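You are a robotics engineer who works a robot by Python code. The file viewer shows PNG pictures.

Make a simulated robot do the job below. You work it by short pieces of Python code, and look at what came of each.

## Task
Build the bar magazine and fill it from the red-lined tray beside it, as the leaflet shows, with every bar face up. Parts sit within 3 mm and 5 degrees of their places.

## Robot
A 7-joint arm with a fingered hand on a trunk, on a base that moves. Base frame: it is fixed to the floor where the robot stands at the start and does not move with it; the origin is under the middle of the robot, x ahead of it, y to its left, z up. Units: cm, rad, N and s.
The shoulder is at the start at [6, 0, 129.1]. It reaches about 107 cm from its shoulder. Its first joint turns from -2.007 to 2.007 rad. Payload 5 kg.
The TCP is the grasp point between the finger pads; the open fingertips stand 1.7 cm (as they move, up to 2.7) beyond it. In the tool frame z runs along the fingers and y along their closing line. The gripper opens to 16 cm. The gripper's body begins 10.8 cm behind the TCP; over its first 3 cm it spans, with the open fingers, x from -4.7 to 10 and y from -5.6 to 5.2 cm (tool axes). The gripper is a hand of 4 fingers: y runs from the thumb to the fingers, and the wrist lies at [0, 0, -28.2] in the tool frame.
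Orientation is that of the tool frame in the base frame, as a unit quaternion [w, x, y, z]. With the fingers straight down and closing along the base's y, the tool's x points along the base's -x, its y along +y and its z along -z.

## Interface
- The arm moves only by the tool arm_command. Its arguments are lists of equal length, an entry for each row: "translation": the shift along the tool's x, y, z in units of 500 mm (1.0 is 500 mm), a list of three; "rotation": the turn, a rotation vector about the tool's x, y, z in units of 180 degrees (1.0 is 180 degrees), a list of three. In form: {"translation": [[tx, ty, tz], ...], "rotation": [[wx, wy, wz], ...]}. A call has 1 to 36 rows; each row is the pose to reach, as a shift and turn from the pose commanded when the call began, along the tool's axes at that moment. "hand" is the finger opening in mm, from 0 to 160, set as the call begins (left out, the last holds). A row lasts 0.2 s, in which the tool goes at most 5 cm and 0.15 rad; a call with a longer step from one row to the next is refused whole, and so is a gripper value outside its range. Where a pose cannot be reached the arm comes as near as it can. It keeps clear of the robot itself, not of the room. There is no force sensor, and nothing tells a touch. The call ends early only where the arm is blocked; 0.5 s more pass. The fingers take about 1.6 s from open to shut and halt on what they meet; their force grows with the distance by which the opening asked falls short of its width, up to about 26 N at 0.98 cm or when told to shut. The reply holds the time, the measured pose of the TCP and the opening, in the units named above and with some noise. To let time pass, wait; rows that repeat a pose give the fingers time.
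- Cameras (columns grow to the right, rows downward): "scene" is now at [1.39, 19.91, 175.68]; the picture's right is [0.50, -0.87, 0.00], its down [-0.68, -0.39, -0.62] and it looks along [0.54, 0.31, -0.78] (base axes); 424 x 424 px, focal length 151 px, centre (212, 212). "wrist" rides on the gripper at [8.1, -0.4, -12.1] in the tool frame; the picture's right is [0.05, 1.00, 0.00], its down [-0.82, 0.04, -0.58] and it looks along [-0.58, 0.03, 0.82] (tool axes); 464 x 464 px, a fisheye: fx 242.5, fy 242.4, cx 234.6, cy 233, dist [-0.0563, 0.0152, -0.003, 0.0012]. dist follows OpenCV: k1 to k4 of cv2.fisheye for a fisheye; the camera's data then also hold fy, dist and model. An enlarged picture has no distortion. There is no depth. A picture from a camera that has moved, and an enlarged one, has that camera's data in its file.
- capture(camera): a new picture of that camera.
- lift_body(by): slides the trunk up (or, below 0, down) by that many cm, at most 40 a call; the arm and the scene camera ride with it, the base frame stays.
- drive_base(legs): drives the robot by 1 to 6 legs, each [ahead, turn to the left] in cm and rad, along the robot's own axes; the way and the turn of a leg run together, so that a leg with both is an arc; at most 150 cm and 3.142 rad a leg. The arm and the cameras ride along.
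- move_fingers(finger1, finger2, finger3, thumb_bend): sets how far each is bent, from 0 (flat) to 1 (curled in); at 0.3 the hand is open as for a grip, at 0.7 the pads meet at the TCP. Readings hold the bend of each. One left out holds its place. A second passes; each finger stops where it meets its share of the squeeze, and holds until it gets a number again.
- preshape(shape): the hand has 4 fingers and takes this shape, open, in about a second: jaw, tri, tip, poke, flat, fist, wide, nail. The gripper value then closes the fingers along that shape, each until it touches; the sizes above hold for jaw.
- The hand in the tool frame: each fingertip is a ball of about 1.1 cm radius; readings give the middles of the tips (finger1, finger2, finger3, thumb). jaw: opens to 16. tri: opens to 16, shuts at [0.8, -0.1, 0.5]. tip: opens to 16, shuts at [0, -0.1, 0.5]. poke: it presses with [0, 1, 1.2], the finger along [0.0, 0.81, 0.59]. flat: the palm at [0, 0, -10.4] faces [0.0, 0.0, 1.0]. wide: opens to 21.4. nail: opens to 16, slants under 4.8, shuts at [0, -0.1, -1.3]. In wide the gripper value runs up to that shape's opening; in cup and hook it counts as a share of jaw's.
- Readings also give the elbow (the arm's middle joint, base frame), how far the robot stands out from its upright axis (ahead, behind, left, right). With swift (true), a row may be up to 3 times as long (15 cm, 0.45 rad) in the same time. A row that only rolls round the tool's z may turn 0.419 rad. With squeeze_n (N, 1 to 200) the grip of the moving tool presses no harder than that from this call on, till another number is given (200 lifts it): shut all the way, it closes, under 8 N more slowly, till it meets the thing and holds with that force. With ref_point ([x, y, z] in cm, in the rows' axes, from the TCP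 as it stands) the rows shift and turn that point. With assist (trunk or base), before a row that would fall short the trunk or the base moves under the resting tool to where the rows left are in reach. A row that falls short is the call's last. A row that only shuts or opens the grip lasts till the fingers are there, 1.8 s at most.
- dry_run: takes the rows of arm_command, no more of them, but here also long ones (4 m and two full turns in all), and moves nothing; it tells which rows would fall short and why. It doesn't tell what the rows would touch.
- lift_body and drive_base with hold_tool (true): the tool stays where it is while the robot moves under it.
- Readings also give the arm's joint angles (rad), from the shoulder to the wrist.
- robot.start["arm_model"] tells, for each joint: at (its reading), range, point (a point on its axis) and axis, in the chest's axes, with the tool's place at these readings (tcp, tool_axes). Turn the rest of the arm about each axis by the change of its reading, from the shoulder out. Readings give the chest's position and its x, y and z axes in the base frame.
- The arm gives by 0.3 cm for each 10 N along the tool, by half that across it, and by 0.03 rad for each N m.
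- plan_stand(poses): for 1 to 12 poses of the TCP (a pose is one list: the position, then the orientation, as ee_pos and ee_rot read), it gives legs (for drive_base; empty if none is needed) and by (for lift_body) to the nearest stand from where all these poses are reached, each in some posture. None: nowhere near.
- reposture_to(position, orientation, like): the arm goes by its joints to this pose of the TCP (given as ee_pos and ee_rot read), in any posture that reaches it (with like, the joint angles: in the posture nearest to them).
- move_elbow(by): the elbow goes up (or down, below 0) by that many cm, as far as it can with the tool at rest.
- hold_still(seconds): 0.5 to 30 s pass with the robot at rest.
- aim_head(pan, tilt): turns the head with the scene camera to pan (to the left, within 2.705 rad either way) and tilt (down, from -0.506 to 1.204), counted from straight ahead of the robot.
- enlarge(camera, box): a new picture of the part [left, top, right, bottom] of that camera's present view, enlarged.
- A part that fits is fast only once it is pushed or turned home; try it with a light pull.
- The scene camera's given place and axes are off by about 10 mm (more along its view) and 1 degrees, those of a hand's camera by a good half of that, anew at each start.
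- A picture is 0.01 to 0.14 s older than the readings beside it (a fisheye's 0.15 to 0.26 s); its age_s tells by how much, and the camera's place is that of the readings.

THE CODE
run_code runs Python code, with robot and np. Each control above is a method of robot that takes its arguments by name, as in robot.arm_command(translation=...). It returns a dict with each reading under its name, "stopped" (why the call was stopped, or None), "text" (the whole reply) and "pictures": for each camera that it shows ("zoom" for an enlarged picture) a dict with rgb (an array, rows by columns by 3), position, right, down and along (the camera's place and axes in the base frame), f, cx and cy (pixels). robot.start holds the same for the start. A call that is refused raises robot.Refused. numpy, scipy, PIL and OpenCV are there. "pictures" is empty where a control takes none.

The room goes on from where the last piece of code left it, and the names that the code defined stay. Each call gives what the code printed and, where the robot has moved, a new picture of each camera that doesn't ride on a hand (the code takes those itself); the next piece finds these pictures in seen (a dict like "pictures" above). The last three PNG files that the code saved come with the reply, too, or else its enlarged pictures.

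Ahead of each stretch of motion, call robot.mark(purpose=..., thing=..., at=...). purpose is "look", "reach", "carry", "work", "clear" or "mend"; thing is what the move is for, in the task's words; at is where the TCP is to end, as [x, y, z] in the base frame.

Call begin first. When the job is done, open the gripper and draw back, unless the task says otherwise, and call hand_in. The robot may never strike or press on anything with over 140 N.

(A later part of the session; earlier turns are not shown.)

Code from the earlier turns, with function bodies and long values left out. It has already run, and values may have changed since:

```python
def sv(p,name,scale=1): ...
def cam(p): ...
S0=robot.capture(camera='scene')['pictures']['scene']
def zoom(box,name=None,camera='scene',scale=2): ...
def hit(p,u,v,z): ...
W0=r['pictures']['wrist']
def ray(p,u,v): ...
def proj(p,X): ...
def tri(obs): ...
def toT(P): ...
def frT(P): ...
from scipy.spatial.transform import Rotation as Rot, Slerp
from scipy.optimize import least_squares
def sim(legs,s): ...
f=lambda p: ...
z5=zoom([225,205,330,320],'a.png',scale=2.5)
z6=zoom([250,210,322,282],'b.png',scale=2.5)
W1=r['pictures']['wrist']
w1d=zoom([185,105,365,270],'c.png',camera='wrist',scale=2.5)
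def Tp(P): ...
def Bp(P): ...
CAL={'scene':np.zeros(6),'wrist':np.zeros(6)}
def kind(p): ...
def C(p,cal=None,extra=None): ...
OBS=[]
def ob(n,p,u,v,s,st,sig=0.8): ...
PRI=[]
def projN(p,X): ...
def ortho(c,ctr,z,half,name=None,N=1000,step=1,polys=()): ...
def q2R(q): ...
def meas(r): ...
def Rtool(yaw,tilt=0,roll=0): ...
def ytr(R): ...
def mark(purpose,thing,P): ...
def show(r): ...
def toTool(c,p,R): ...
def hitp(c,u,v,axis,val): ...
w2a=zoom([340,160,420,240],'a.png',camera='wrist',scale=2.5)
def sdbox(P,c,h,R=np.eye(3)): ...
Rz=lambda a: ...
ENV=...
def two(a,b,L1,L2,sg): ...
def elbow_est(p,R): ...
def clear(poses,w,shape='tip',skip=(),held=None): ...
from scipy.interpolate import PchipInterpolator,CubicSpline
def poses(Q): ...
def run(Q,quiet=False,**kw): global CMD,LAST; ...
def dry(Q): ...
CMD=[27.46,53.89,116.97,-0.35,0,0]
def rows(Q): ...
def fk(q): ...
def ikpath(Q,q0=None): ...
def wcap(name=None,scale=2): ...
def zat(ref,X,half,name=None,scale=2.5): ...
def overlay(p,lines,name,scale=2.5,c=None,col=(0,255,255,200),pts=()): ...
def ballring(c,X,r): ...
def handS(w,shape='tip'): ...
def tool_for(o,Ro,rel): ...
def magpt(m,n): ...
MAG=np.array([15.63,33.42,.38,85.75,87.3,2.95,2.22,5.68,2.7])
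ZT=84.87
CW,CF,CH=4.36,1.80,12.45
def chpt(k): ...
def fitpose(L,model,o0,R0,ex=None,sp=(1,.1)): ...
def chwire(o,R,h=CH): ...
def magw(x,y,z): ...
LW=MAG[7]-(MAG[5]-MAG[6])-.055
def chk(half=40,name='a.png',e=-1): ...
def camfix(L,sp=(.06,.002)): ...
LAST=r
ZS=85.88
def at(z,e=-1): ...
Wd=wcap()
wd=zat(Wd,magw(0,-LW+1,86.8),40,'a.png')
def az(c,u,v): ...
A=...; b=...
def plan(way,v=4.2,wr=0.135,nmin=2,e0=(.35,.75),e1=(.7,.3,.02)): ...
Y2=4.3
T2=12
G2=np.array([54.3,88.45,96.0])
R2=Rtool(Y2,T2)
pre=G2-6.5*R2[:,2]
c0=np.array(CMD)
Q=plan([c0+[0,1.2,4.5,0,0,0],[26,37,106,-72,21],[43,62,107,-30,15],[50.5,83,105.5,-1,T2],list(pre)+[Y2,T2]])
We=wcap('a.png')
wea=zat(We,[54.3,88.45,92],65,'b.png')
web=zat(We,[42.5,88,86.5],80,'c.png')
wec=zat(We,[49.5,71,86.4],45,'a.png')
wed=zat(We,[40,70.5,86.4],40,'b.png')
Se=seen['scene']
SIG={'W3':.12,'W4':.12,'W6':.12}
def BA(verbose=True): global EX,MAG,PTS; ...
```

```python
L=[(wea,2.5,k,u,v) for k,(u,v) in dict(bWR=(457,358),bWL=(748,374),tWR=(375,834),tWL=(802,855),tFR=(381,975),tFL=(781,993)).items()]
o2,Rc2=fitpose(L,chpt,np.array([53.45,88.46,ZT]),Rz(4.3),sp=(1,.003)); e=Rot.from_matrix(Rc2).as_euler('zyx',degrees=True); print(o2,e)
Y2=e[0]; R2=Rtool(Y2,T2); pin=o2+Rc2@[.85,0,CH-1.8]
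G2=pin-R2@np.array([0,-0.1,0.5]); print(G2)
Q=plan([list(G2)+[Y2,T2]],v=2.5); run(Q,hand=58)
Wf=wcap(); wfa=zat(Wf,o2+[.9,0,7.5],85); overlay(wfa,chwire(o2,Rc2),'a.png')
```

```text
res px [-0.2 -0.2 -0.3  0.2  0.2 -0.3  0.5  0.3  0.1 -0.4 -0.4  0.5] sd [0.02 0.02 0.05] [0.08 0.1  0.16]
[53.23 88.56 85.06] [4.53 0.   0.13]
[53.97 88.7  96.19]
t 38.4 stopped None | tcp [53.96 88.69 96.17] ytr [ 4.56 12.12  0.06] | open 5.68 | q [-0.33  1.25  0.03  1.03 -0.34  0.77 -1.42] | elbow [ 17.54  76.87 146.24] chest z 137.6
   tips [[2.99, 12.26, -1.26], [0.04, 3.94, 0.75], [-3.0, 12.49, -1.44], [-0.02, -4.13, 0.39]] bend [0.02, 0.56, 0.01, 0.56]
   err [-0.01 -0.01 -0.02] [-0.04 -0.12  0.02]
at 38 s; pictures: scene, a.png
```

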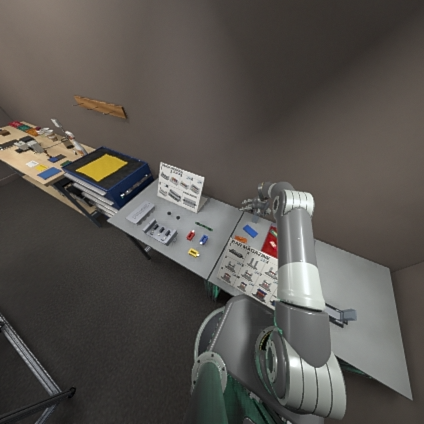

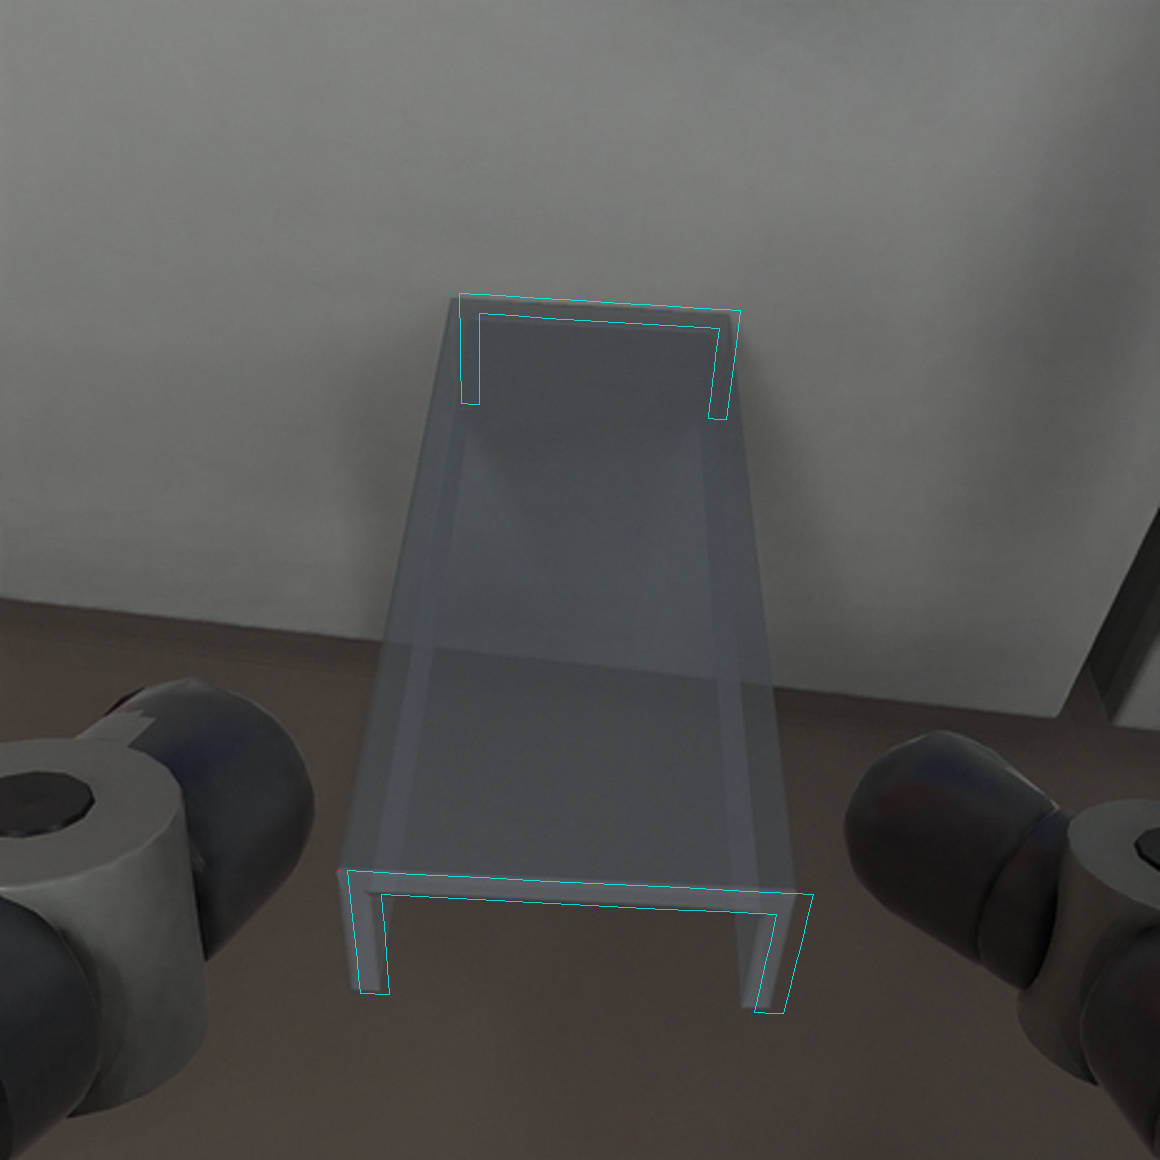

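```python
run([CMD],hand=0,squeeze_n=20)
Wg=wcap(); wga=zat(Wg,o2+[.9,0,7.5],75); sv(wga,'a.png',2.5)
```

```text
t 39.9 stopped None | tcp [53.96 88.69 96.18] ytr [ 4.56 12.12  0.06] | open 3.79 | q [-0.33  1.25  0.04  1.03 -0.34  0.77 -1.42] | elbow [ 17.54  76.87 146.24] chest z 137.6
   tips [[2.99, 11.11, -0.24], [0.1, 2.99, 0.56], [-2.96, 11.41, -0.63], [0.03, -3.1, 0.37]] bend [0.12, 0.61, 0.11, 0.61]
   err [-0.01 -0.01 -0.01] [-0.04 -0.12  0.02]
at 40 s; pictures: scene, a.png
```

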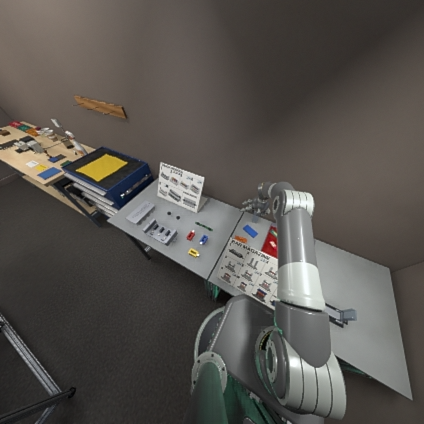

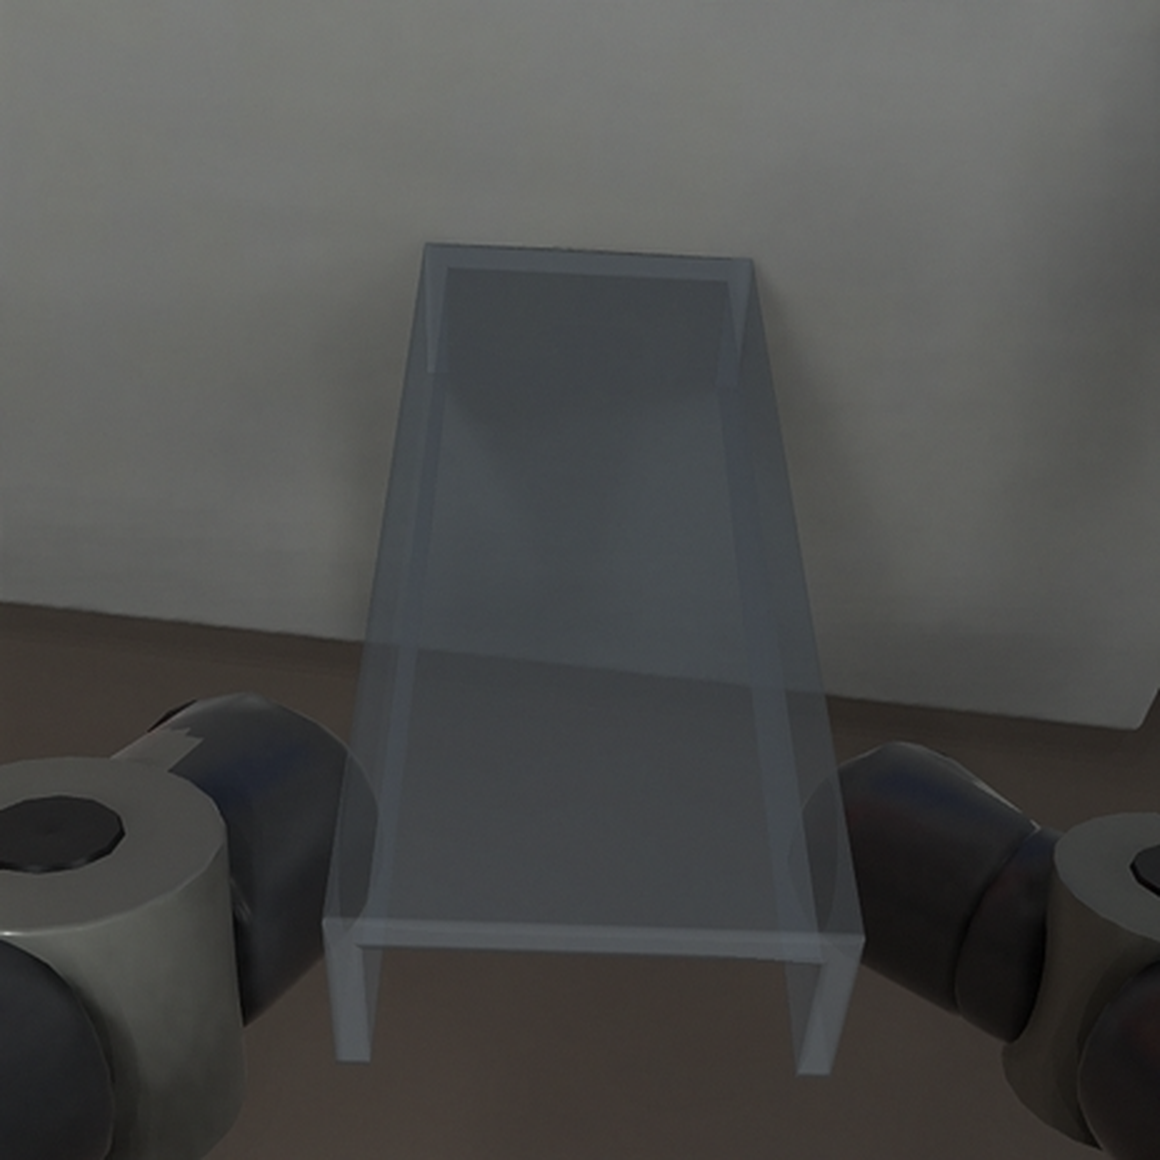

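```python
L=[(wga,2.5,k,u,v) for k,(u,v) in dict(bWR=(426,242),bWL=(752,259),tWR=(323,919),tWL=(865,937),tFR=(336,1061),tFL=(830,1075),bFR=(428,372)).items()]
o2,Rc2=fitpose(L,chpt,o2,Rc2); print(o2,Rot.from_matrix(Rc2).as_euler('zyx',degrees=True))
pg,Rg=np.array(CMD[:3]),Rtool(*CMD[3:]); CHt=(Rg.T@(o2-pg),Rg.T@Rc2)
hov=at(88.2,1); print(np.array(hov))
held=np.array([list(CHt[0]+CHt[1]@[x,y,z])+[.2] for x in(.2,1.6) for y in(-2,2) for z in (.2,6)])
c0=np.array(CMD); h=np.array(hov)
Q=plan([c0+[-.6,-.6,4.5,0,0,0],[49.5,80,104.3,-5,T2],[40,58,104.5,-45,T2],[25.5,40.5,102.8,-82,T2],h+[1.2,.1,1.5,0,0,0],hov],v=3.9)
res=clear(poses(Q[1:]),4.1,skip=('ch2',),held=held); print(len(Q),res); dry(Q)
```

```text
res px [-0.4  0.2  0.4  0.1 -0.1 -0.1  0.  -0.2  0.4  0.1 -0.2  0.2 -0.  -0.3] sd [0.02 0.01 0.02] [0.07 0.1  0.19]
[53.39 88.4  85.03] [ 4.65 -0.36 -1.2 ]
[ 15.58  37.69  99.37 -89.91  11.73  -1.26]
22 {'table': (3.3, 20, 84), 'leaflet': (1.7, 17, 78), 'trayF': (4.1, 13, 84), 'trayL': (3.5, 3, 88), 'trayR': (2.8, 13, 86), 'mag': (0.7, 20, 84)}
every row is in reach
fingertips at the last pose, as now bent (base frame): [[87.2, 32.8, 99.3], [80.3, 27.5, 98.9], [89.1, 27.2, 100.9], [74.4, 25.9, 99.0]]
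at 40 s; pictures: scene
```

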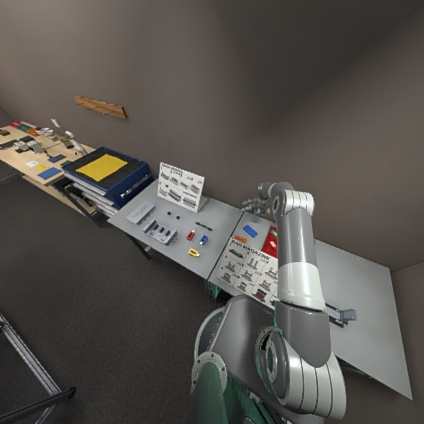

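```python
Q=plan([c0+[-.6,-.6,4.5,0,0,0],[49.5,80,104.5,-5,T2],[40,57,104.8,-45,T2],[26,38.5,102.8,-82,T2],h+[1.2,-.1,1.3,0,0,0],hov],v=3.9)
print(len(Q),clear(poses(Q[1:]),4.1,skip=('ch2',),held=held),clear(poses([at(85.8,1)]),4.1))
mark('carry','second clear channel to the left slot of the base',at(ZS,1)[:3])
run(Q)
Wh=wcap('a.png'); wha=zat(Wh,magw(0,LW-1,87.6),40,'b.png'); whb=zat(Wh,magw(0,LW-.9,100.6),45,'c.png')
```

```text
23 {'table': (3.3, 21, 84), 'leaflet': (2.0, 20, 79), 'trayL': (3.8, 3, 88), 'trayR': (3.3, 13, 86), 'mag': (0.7, 21, 84)} {'leaflet': (2.0, 0, 79)}
t 44.9 stopped None | tcp [15.47 37.63 99.54] ytr [-90.1   11.87  -1.09] | open 3.78 | q [ 0.29  0.72 -0.29  2.24  0.22  0.09 -0.77] | elbow [  8.18  55.29 164.02] chest z 137.66
   tips [[2.94, 10.21, 0.25], [0.1, 2.99, 0.56], [-2.96, 9.88, 0.28], [0.03, -3.1, 0.37]] bend [0.19, 0.61, 0.23, 0.61]
   err [-0.11 -0.06  0.17] [-0.14  0.16 -0.22]
at 45 s; pictures: scene, a.png, b.png, c.png
```

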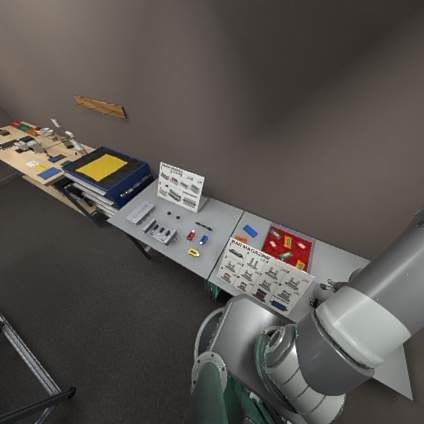

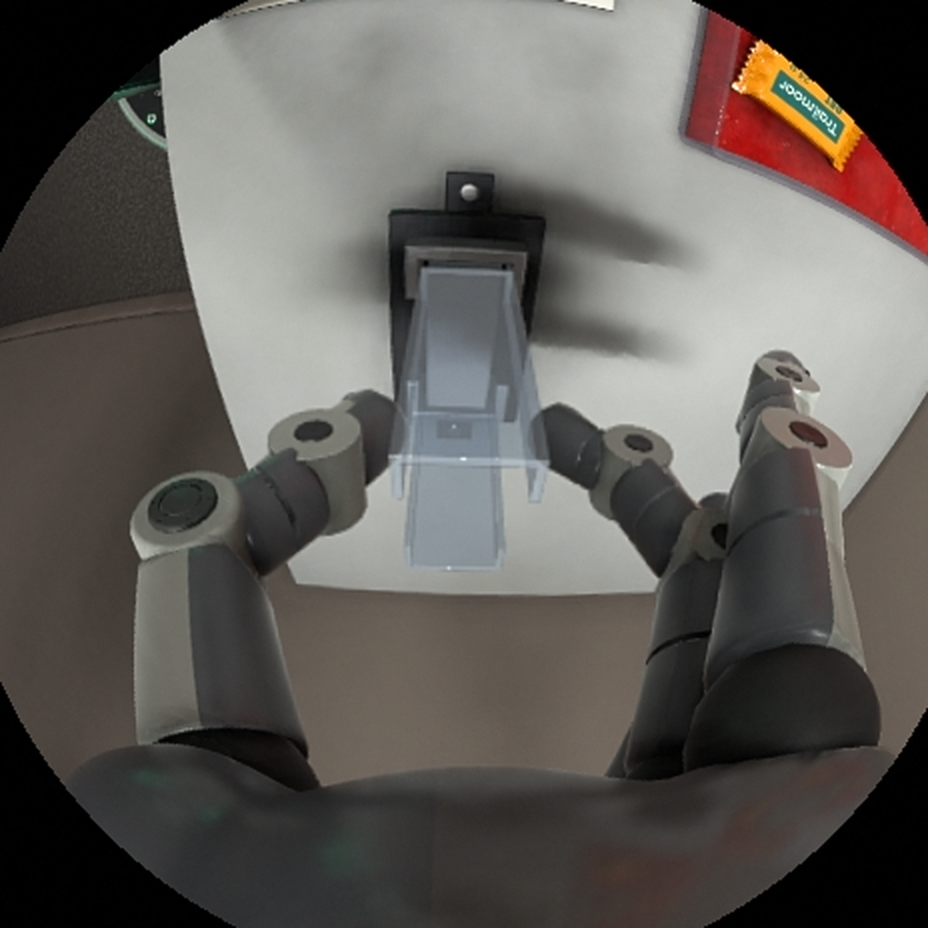

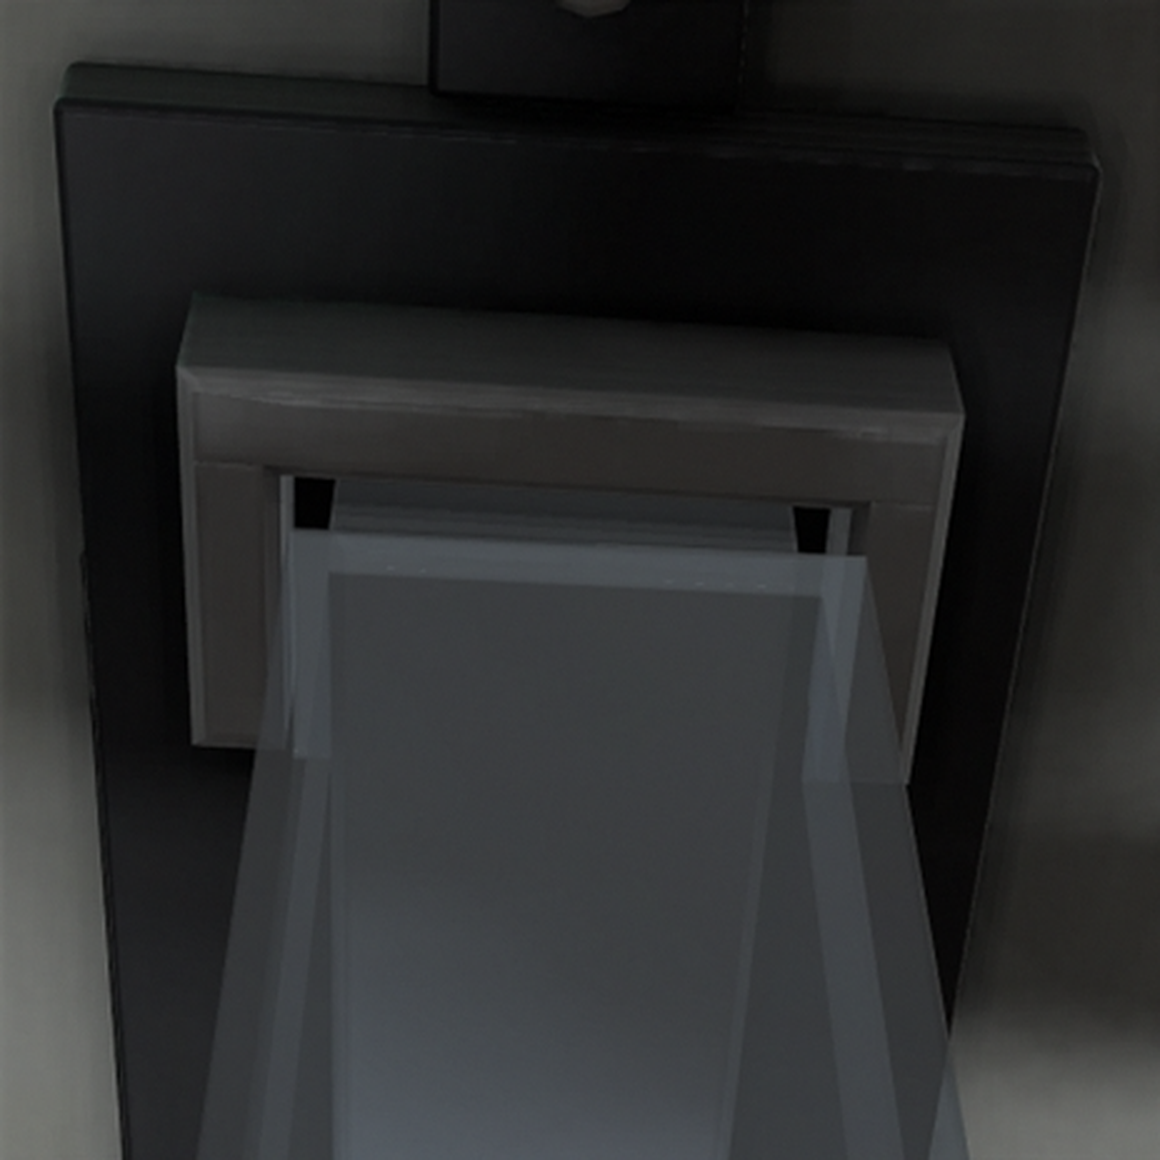

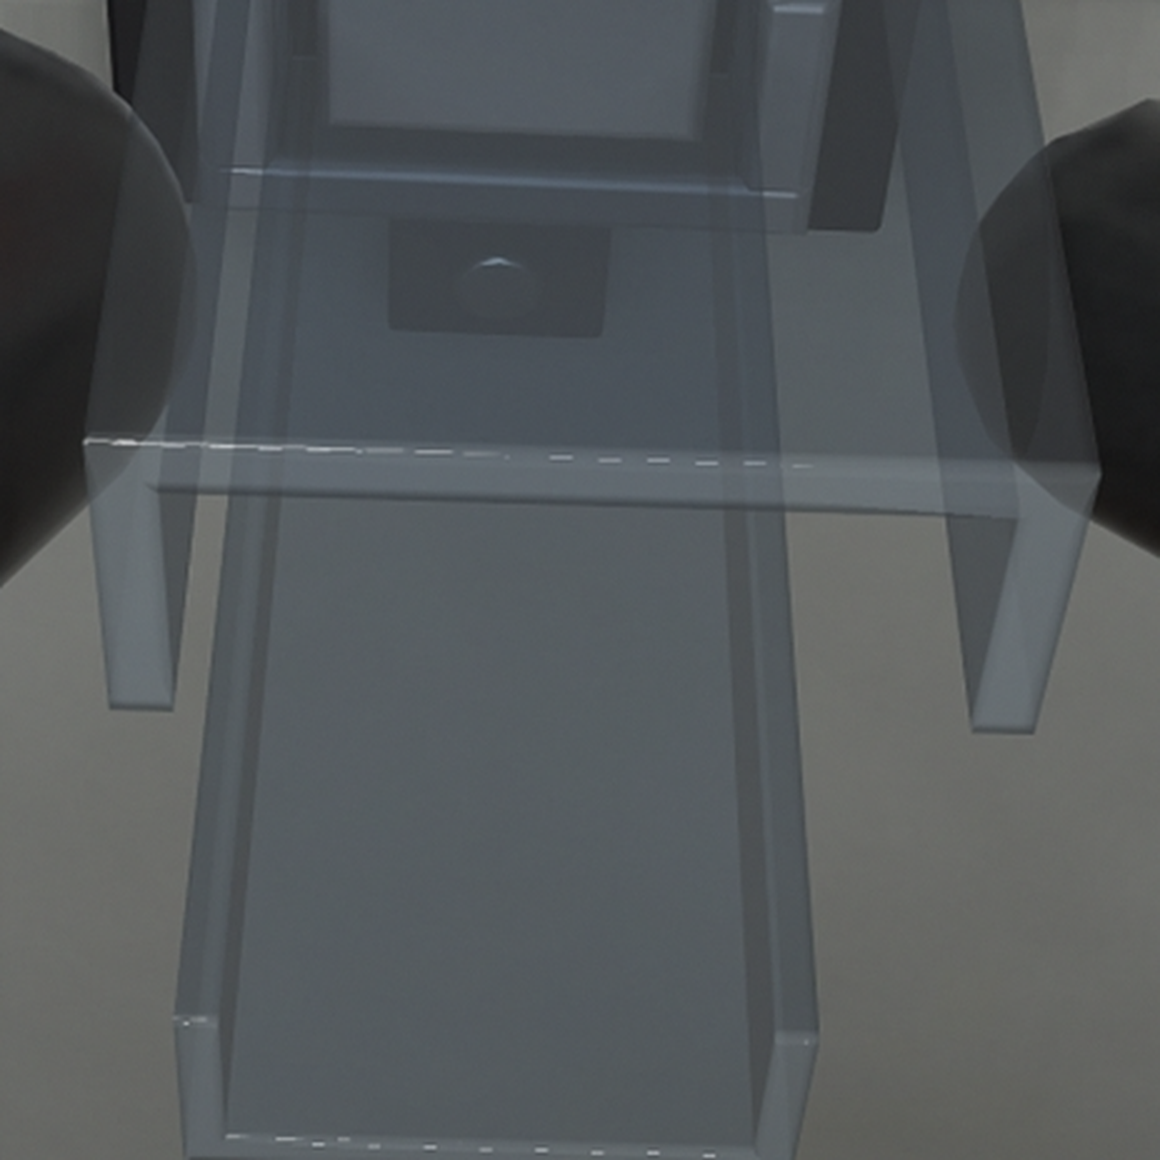

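```python
ex=camfix([(wha,2.5,k,u,v) for k,(u,v) in dict(ob_F_L=(193,294),oc_F_L=(176,366),ob_B_L=(948,343),oc_B_L=(965,415),co_F_L=(192,745),co_B_L=(908,784)).items()]+[(whb,2.5,'oc_B_R',805,235)],sp=(.1,.002))
L=[(wha,2.5,k,u,v) for k,(u,v) in dict(bWR=(289,529),bWL=(865,557),bFR=(294,757),bFL=(842,782),bFRi=(331,758),bFLi=(803,780)).items()]+[(whb,2.5,k,u,v) for k,(u,v) in dict(tWR=(83,440),tWL=(1101,471),tFR=(109,709),tFL=(1035,735)).items()]
oh,Rh=fitpose(L,chpt,magw(0,LW,88.2),Rz(MAG[2]-90),ex)
print(oh,magw(0,LW,88.2),np.degrees(Rot.from_matrix(Rh@Rz(MAG[2]-90).T).as_rotvec()))
overlay(wha,chwire(oh,Rh)[:1]+[(chwire(magw(0,LW,87.24),Rz(MAG[2]-90))[0],(255,255,0,200))],'a.png',c=C(wha,extra=ex))
```

```text
camfix [0.01 0.08 0.04] [0.02 0.02 0.62] res [ 0.2 -0.2 -0.1  0.1 -0.4 -0.9 -0.3 -0.1  0.1  0.4 -0.1  0.6  0.9  0. ]
res px [-0.2  0.3  1.   0.4  0.1 -0.2 -0.9 -0.3  0.4  0.1 -0.2 -0.2 -0.4  0.3  0.4  0.4 -0.1 -0.2 -0.  -0.7] sd [0.01 0.01 0.01] [0.05 0.03 0.09]
[15.66 38.43 88.27] [15.57 38.35 88.2 ] [0.11 0.23 0.47]
at 45 s; pictures: a.png
```

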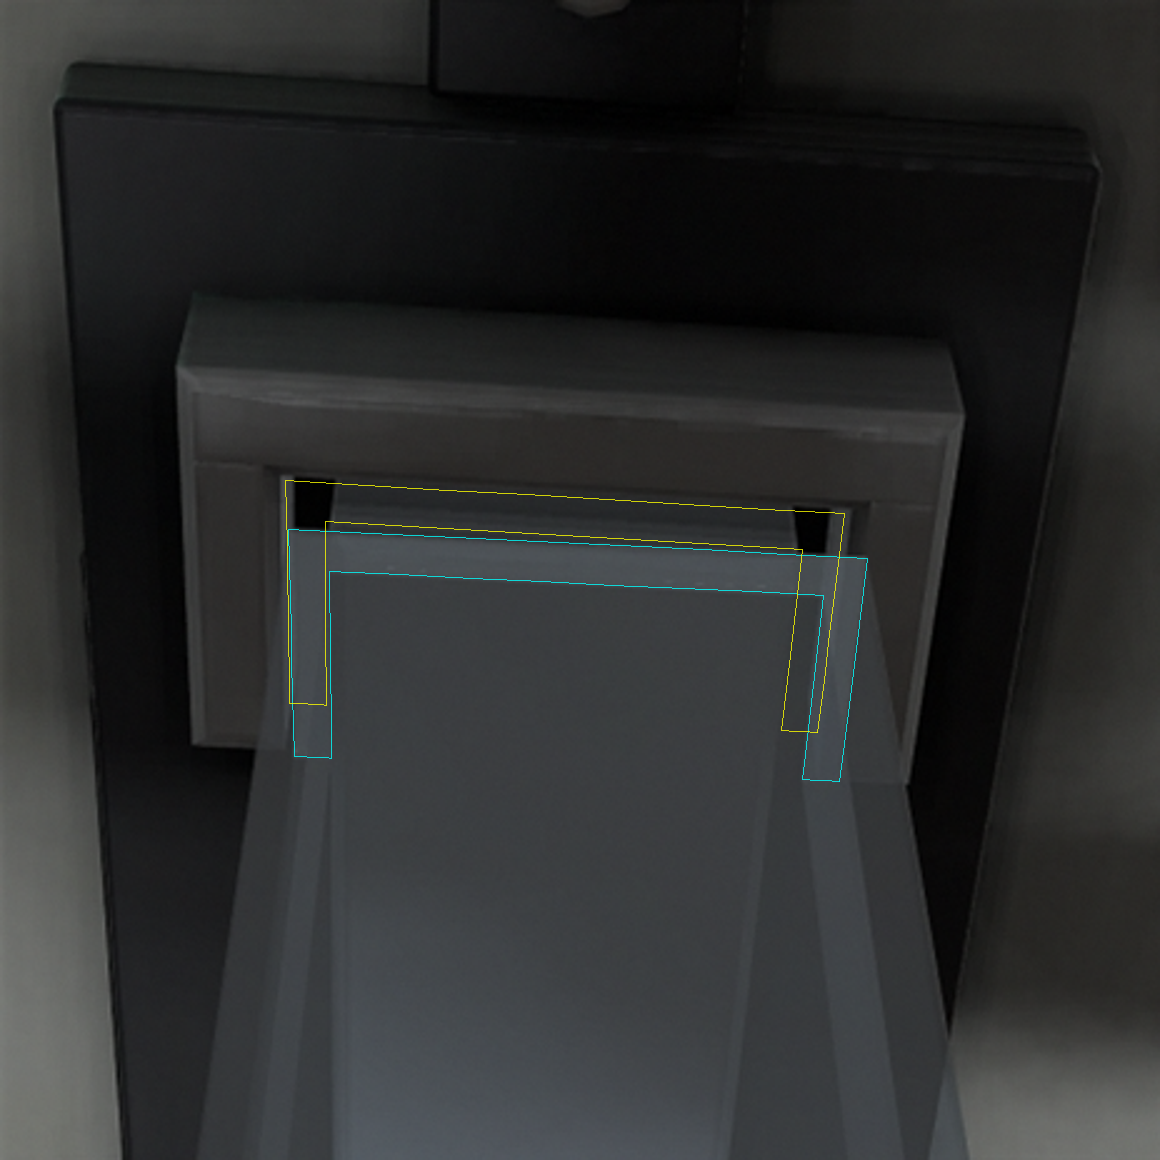

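```python
pg,Rg=np.array(CMD[:3]),Rtool(*CMD[3:]); CHt=(Rg.T@(oh-pg),Rg.T@Rh)
mark('work','push the second clear channel into the left slot',at(ZS,1)[:3])
run([at(z,1) for z in (87.8,87.3,86.8,86.75)])
Wi=wcap(); wia=zat(Wi,magw(0,LW-1,87.2),40); overlay(wia,[chwire(magw(0,LW,86.75),Rz(MAG[2]-90))[0]],'a.png')
```

```text
t 45.9 stopped None | tcp [15.46 37.58 97.82] ytr [-90.1   11.87  -1.09] | open 3.78 | q [ 0.31  0.76 -0.27  2.23  0.23  0.06 -0.76] | elbow [  8.95  54.64 162.9 ] chest z 137.66
   tips [[2.94, 10.21, 0.25], [0.1, 2.99, 0.56], [-2.96, 9.88, 0.28], [0.03, -3.1, 0.37]] bend [0.19, 0.61, 0.23, 0.61]
   err [ 0.03 -0.05 -0.03] [-0.03  0.39  0.25]
at 46 s; pictures: scene, a.png
```

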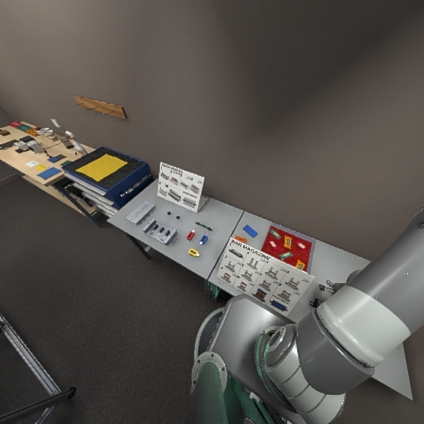

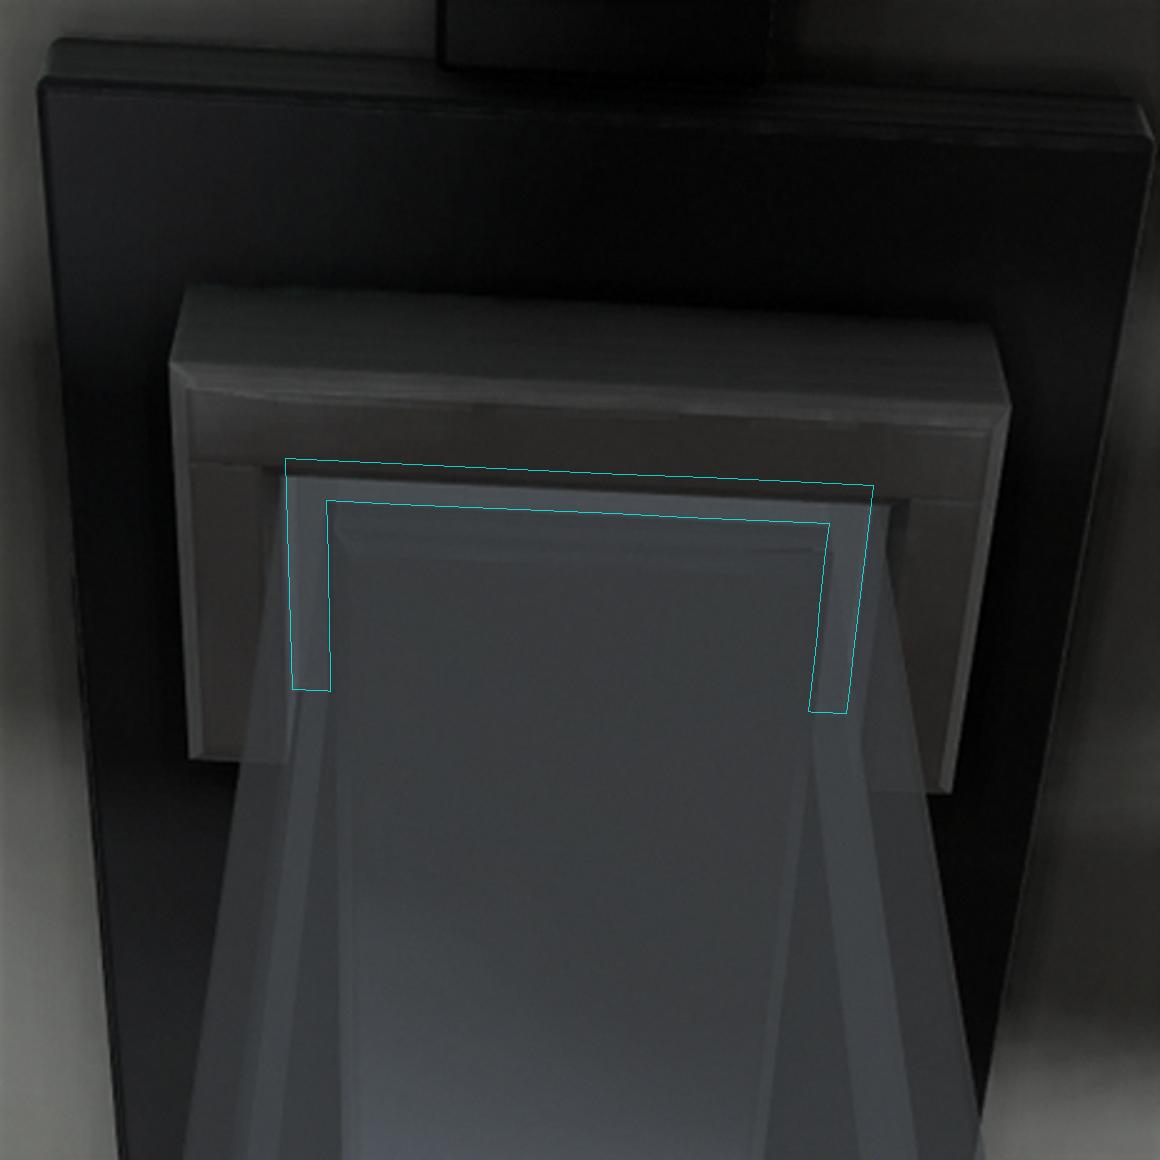

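```python
run([at(z,1) for z in (86.2,85.7,85.3,85.25,85.65,85.7)])
mark('clear','second clear channel in the left slot',np.array(CMD[:3])+[0,0,5])
run([CMD],hand=62)
Wj=wcap(); wja=zat(Wj,magw(0,LW-1,87.2),40,'a.png'); wjb=zat(Wj,magw(0,1.5,98.3),62)
overlay(wjb,chwire(magw(0,LW,ZS),Rz(MAG[2]-90))[1:]+chwire(magw(0,-LW,ZS),Rz(MAG[2]+90))[1:],'b.png')
ENV['ch2']=(magw(0,LW-.9,92.1),[2.18,.9,6.25],Rz(MAG[2]))
# bar heights from label corners
for nm,o in dict(r2lab1=[(wed,681,262),(w1d,703,677),(z6,333,465)],r2lab2=[(wed,856,597),(w1d,713,766),(z6,298,474)],r2lab3=[(wed,632,360),(w1d,661,715)],
                 o2lab=[(wec,191,719),(w1d,436,912),(z6,589,430)],o2lab2=[(wec,273,719),(w1d,470,911),(z6,556,421)],
                 g3lab=[(wec,635,686),(w1d,626,882)],g3lab2=[(wec,877,876),(w1d,690,939)]).items():
    st={id(wed):'We',id(wec):'We',id(w1d):'W1',id(z6):'S1'}
    print(nm,tri([(C(p,extra=EX[st[id(p)]]),u/2.5,v/2.5) for p,u,v in o[:2]]))
print('liner',tri([(C(wed,extra=EX['We']),329/2.5,1111/2.5),(C(w1d,extra=EX['W1']),96/2.5,985/2.5)]),tri([(C(wec,extra=EX['We']),1131/2.5,1140/2.5),(C(w1d,extra=EX['W1']),738/2.5,1019/2.5)]))
```

```text
t 47.6 stopped None | tcp [15.49 37.58 97.01] ytr [-90.37  11.88  -1.28] | open 3.84 | q [ 0.33  0.78 -0.26  2.23  0.24  0.04 -0.75] | elbow [  9.91  54.49 162.26] chest z 137.65
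   tips [[2.94, 10.21, 0.25], [0.1, 2.99, 0.56], [-2.96, 9.88, 0.28], [0.03, -3.1, 0.37]] bend [0.19, 0.61, 0.23, 0.61]
   err [ 0.05 -0.04  0.21] [-0.04  0.2   0.01]
t 49.1 stopped None | tcp [15.34 37.54 96.88] ytr [-90.37  11.88  -1.28] | open 6.17 | q [ 0.33  0.79 -0.25  2.22  0.24  0.03 -0.75] | elbow [  9.78  54.04 162.03] chest z 137.66
   tips [[3.0, 12.14, -1.13], [-0.01, 4.02, 0.65], [-3.01, 12.28, -1.34], [0.03, -4.31, 0.43]] bend [0.04, 0.55, 0.02, 0.54]
   err [-0.1  -0.08  0.08] [-0.04  0.2   0.01]
r2lab1 (array([38.69, 69.82, 86.57]), [0.1, 0.1])
r2lab2 (array([42.28, 71.01, 86.81]), [0.08, 0.08])
r2lab3 (array([39.99, 68.46, 87.08]), [0.19, 0.19])
o2lab (array([49.81, 61.03, 87.02]), [0.08, 0.08])
o2lab2 (array([49.67, 62.46, 86.97]), [0.04, 0.04])
g3lab (array([48.4 , 68.9 , 86.29]), [0.1, 0.1])
g3lab2 (array([50.99, 72.23, 86.41]), [0.0, 0.0])
liner (array([55.63, 46.44, 85.6 ]), [0.03, 0.03]) (array([56.12, 75.89, 85.55]), [0.05, 0.05])
at 49 s; pictures: scene, a.png, b.png
```

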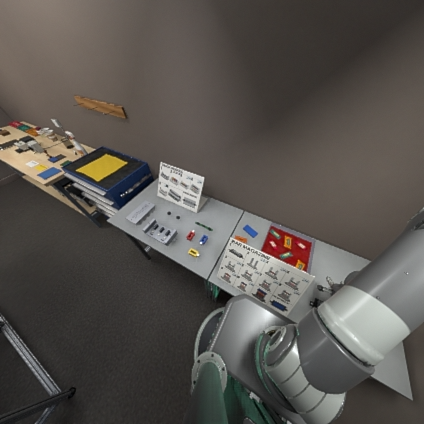

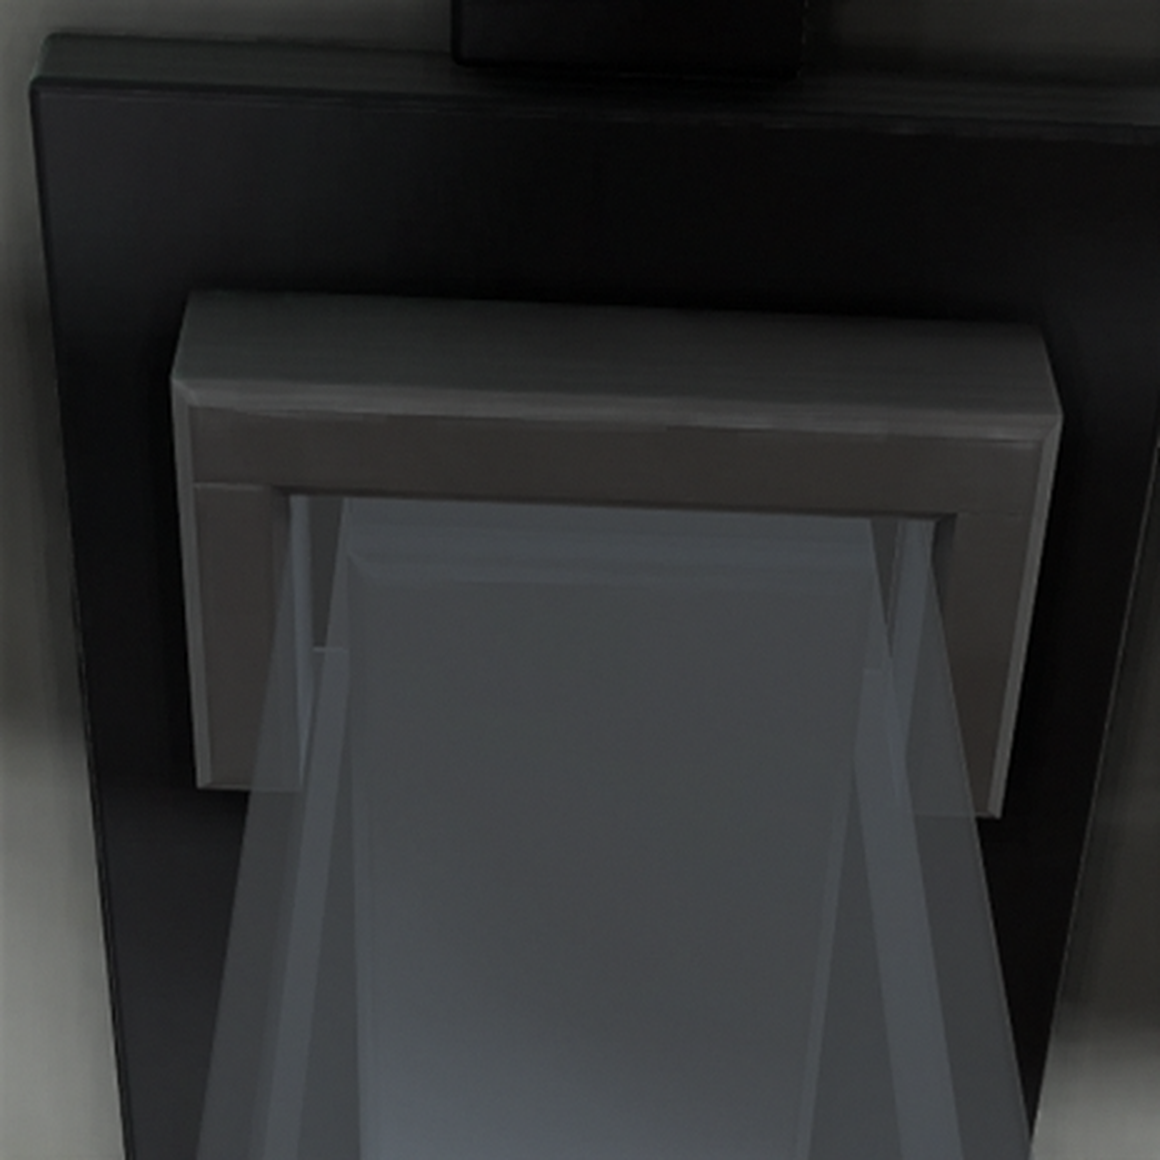

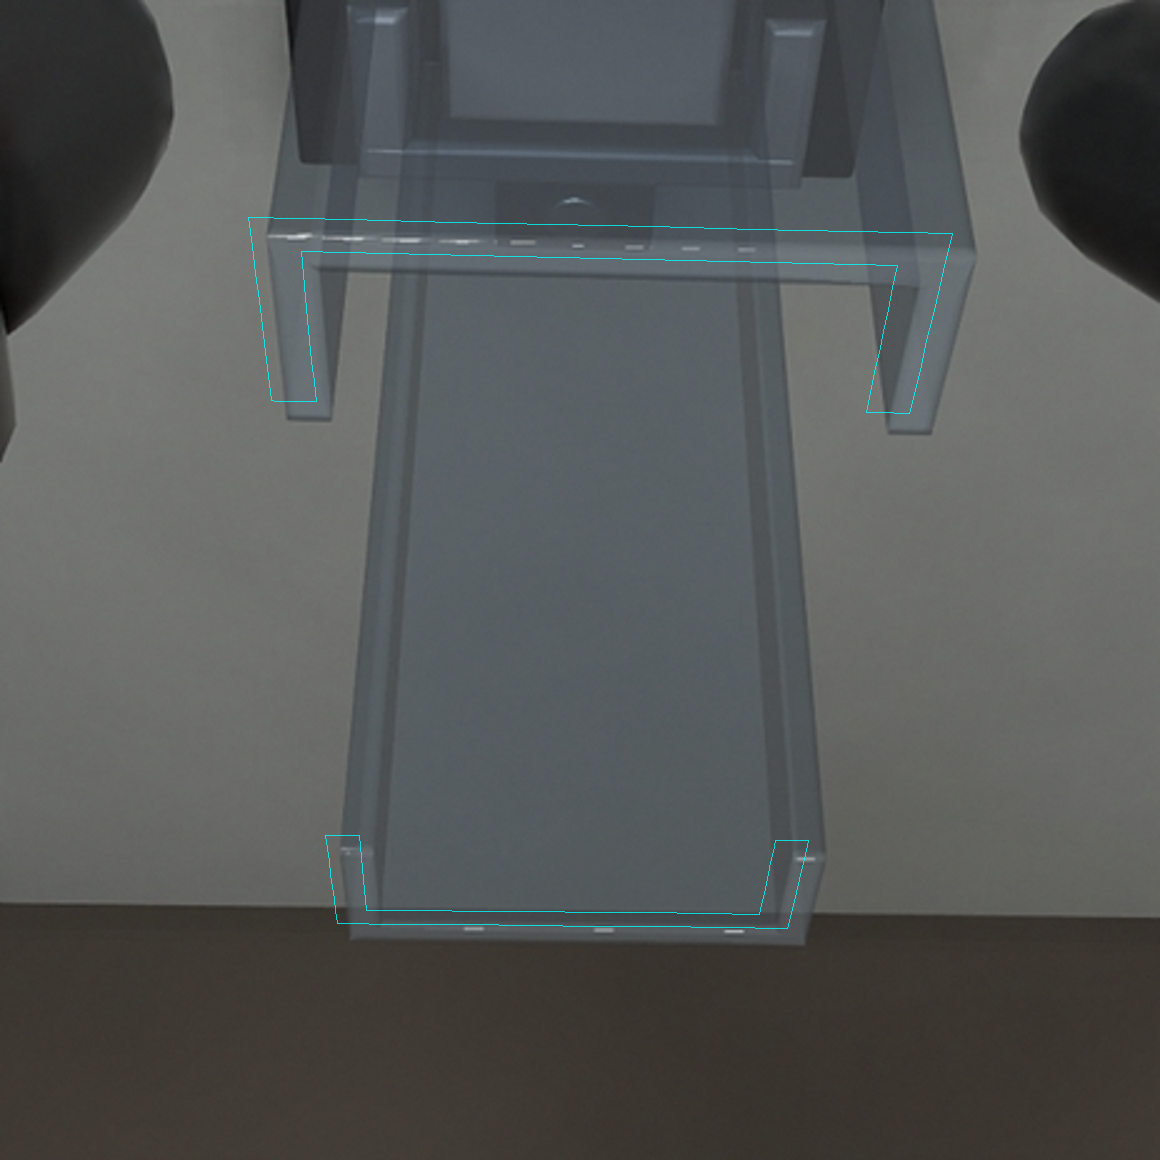

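```python
ZL=85.57
c1=C(w1d,extra=EX['W1'])
FR=hit(c1,70/2.5,262/2.5,ZL); FL=hit(c1,986/2.5,313/2.5,ZL); BR=np.array([55.63,46.44,ZL]); BL=np.array([56.12,75.89,ZL]); print(FR,FL)
print('rim',tri([(c1,775/2.5,1075/2.5),(C(web,extra=EX['We']),100/2.5,1116/2.5)]),tri([(c1,75/2.5,1048/2.5),(C(wed,extra=EX['We']),165/2.5,1150/2.5)]))
print('rim front',[hit(c1,u/2.5,v/2.5,89.6) for u,v in [(250,282),(960,335),(37,285),(1055,345)]])
TC=(FR+FL+BR+BL)/4; TY=-0.95; hx=np.linalg.norm((BR+BL-FR-FL)/4); hy=np.linalg.norm((BL+FL-BR-FR)/4); print(TC,hx,hy)
ZR=89.7
for k,(dx,dy,h) in dict(trayF=(-hx-.15,0,[.15,hy+.3,2.4]),trayB=(hx+.15,0,[.15,hy+.3,2.4]),trayL=(0,hy+.15,[hx+.3,.15,2.4]),trayR=(0,-hy-.15,[hx+.3,.15,2.4])).items():
    ENV[k]=(np.array([TC[0],TC[1],ZR-2.4])+Rz(TY)@[dx,dy,0],h,Rz(TY))
BARS={}
for k,cs,t in [('r1',[(699,348),(948,405),(898,503),(657,447)],1.2),('r2',[(802,747),(732,803),(597,663),(671,600)],1.2),('r3',[(176,810),(362,886),(327,942),(140,868)],1.2),
               ('g1',[(386,350),(638,352),(628,452),(379,446)],.9),('g2',[(582,563),(529,500),(356,655),(411,705)],.9),('g3',[(729,970),(769,917),(615,846),(571,897)],.9),
               ('o1',[(187,326),(321,368),(250,618),(131,583)],1.45),('o2',[(513,940),(408,939),(402,762),(519,760)],1.45)]:
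    P=np.array([hit(c1,u/2.5,v/2.5,ZL+t/2) for u,v in cs]); m=P.mean(0); U,S_,Vt=np.linalg.svd((P-m)[:,:2]); n=Vt[1]*np.sign(Vt[1][0])
    BARS[k]=dict(c=m,yaw=np.degrees(np.arctan2(n[1],n[0])),L=S_[0],W=S_[1],t=t); print(k,m,round(BARS[k]['yaw'],1),S_)
    ENV[k]=(m,[S_[1]/2,S_[0]/2,t/2],Rz(BARS[k]['yaw']))
ENV['table']=([30.4,50,ZT-2],[30.3,49.5,2],np.eye(3))
for k,off in [('r2',-90),('r2',90),('g2',-90),('g3',90),('g3',-90),('r3',90),('r3',-90)]:
    b=BARS[k]; print(k,round(b['yaw']+off),clear([(np.r_[b['c'][:2],ZL+1.7],Rtool(b['yaw']+off))],4.2,skip=(k,'table')))
```

```text
[26.19 46.79 85.57] [26.17 76.18 85.57]
rim (array([56.07, 76.25, 89.61]), [0.26, 0.26]) (array([55.74, 46.09, 89.56]), [0.08, 0.08])
rim front [array([25.86, 52.59, 89.6 ]), array([26.2 , 73.55, 89.6 ]), array([26.25, 46.43, 89.6 ]), array([26.33, 76.45, 89.6 ])]
[41.03 61.32 85.57] 14.846500813877405 14.710826460126455
r1 [29.84 71.03 86.17] -8.7 [8.78 3.27]
r2 [40.17 70.2  86.17] -41.5 [8.64 3.37]
r3 [48.97 53.34 86.17] -22.7 [8.61 3.27]
g1 [29.55 61.14 86.02] 1.8 [8.31 3.1 ]
g2 [36.81 60.74 86.02] 47.2 [8.13 3.04]
g3 [49.72 71.27 86.02] -24.6 [8.23 3.03]
o1 [32.58 51.71 86.29] 77.2 [8.88 4.46]
o2 [47.29 61.84 86.29] -81.1 [8.78 4.54]
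r2 -132 {'trayB': (3.4, 0, 14), 'trayL': (0.9, 0, 52), 'r1': (3.9, 0, 53), 'r3': (2.1, 0, 44), 'g3': (2.4, 0, 26), 'o2': (0.7, 0, 44)}
r2 48 {'trayF': (1.4, 0, 14), 'trayL': (-1.0, 0, 14), 'r1': (1.0, 0, 14), 'g3': (2.5, 0, 57), 'o2': (2.7, 0, 54)}
g2 -43 {'trayL': (3.0, 0, 14), 'r2': (0.9, 0, 14), 'g1': (1.9, 0, 57), 'g3': (1.2, 0, 44), 'o1': (2.7, 0, 54), 'o2': (1.8, 0, 24)}
g3 65 {'backwall': (4.7, 0, 49), 'trayB': (-0.0, 0, 52), 'trayL': (1.2, 0, 39), 'r1': (4.5, 0, 14), 'r2': (0.8, 0, 26), 'o2': (4.0, 0, 58)}
g3 -115 {'backwall': (-1.0, 0, 14), 'trayB': (0.2, 0, 22), 'trayL': (1.1, 0, 52), 'r2': (0.9, 0, 57), 'o2': (4.1, 0, 27)}
r3 67 {'trayB': (0.3, 0, 52), 'trayR': (3.4, 0, 52), 'r2': (4.2, 0, 44), 'g1': (4.8, 0, 14), 'g2': (1.2, 0, 44), 'o1': (1.7, 0, 14), 'o2': (2.9, 0, 24)}
r3 -113 {'backwall': (-0.4, 0, 14), 'trayB': (0.5, 0, 22), 'trayR': (0.9, 0, 38), 'g2': (4.6, 0, 53), 'o2': (3.0, 0, 56)}
at 49 s; pictures: none, as the robot has not moved
```

```python
b=BARS['r2']; c0=np.array(CMD); yw=b['yaw']-90
Q=plan([c0+[0,.3,4.2,0,-2,1],[27,43,103,-100,4],[37.5,63,100,-124,0],list(b['c'][:2])+[ZL+7.2,yw,0]])
res=clear(poses(Q),6.2); print(len(Q),res); dry(Q)
assert min(v[0] for v in res.values())>0.6
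mark('reach','first red bar',list(b['c'][:2])+[ZL+1.7])
run(Q[:4]); run(Q[4:],hand=43) if False else None
```

```text
16 {'leaflet': (2.1, 0, 79), 'trayL': (2.8, 15, 59), 'ch2': (0.8, 0, 29), 'r2': (4.9, 15, 29)}
every row is in reach
fingertips at the last pose, as now bent (base frame): [[104.5, 62.2, 94.0], [96.0, 63.0, 92.2], [102.0, 56.7, 94.1], [88.4, 66.6, 92.4]]
t 50.4 stopped None | tcp [ 22.42  40.55 102.88] ytr [-95.35   5.85   0.2 ] | open 6.2 | q [ 0.2   0.7  -0.31  2.06  0.16  0.45 -0.72] | elbow [  8.38  57.64 164.62] chest z 137.66
   tips [[3.02, 12.38, -1.48], [-0.01, 4.02, 0.65], [-3.03, 12.62, -1.44], [-0.02, -4.39, 0.46]] bend [0.02, 0.55, 0.02, 0.54]
   err [ 0.03 -0.06  0.14] [-0.09  0.27  0.17]
at 50 s; pictures: scene
```

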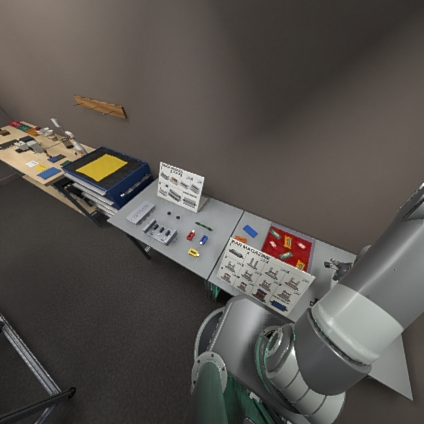

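```python
run(Q[4:],hand=43)
def barrect(b,z=None):
    return [b['c']+Rz(b['yaw'])@[sx*b['W']/2,sy*b['L']/2,0] for sx,sy in [(1,1),(1,-1),(-1,-1),(-1,1),(1,1)]]
Wk=wcap('a.png'); wka=zat(Wk,b['c'],70,'b.png')
p,R=meas(LAST); tips=[p+R@np.array(t) for t in LAST['fingertips']]
ortho(C(wka),b['c'][:2],b['c'][2],6,'c.png',polys=[barrect(b),[tips[1],tips[3]]])
```

```text
t 53.2 stopped None | tcp [40.08 70.16 92.75] ytr [-131.33   -0.      0.  ] | open 4.29 | q [-0.38  1.11 -0.39  1.55  0.45  0.7   0.19] | elbow [ 15.84  76.32 151.42] chest z 137.78
   tips [[2.98, 12.52, -1.53], [-0.02, 3.17, 0.57], [-3.03, 12.62, -1.44], [0.01, -3.35, 0.45]] bend [0.01, 0.6, 0.02, 0.59]
   err [-0.08 -0.05 -0.02] [0.   0.   0.18]
at 53 s; pictures: scene, a.png, b.png, c.png
```

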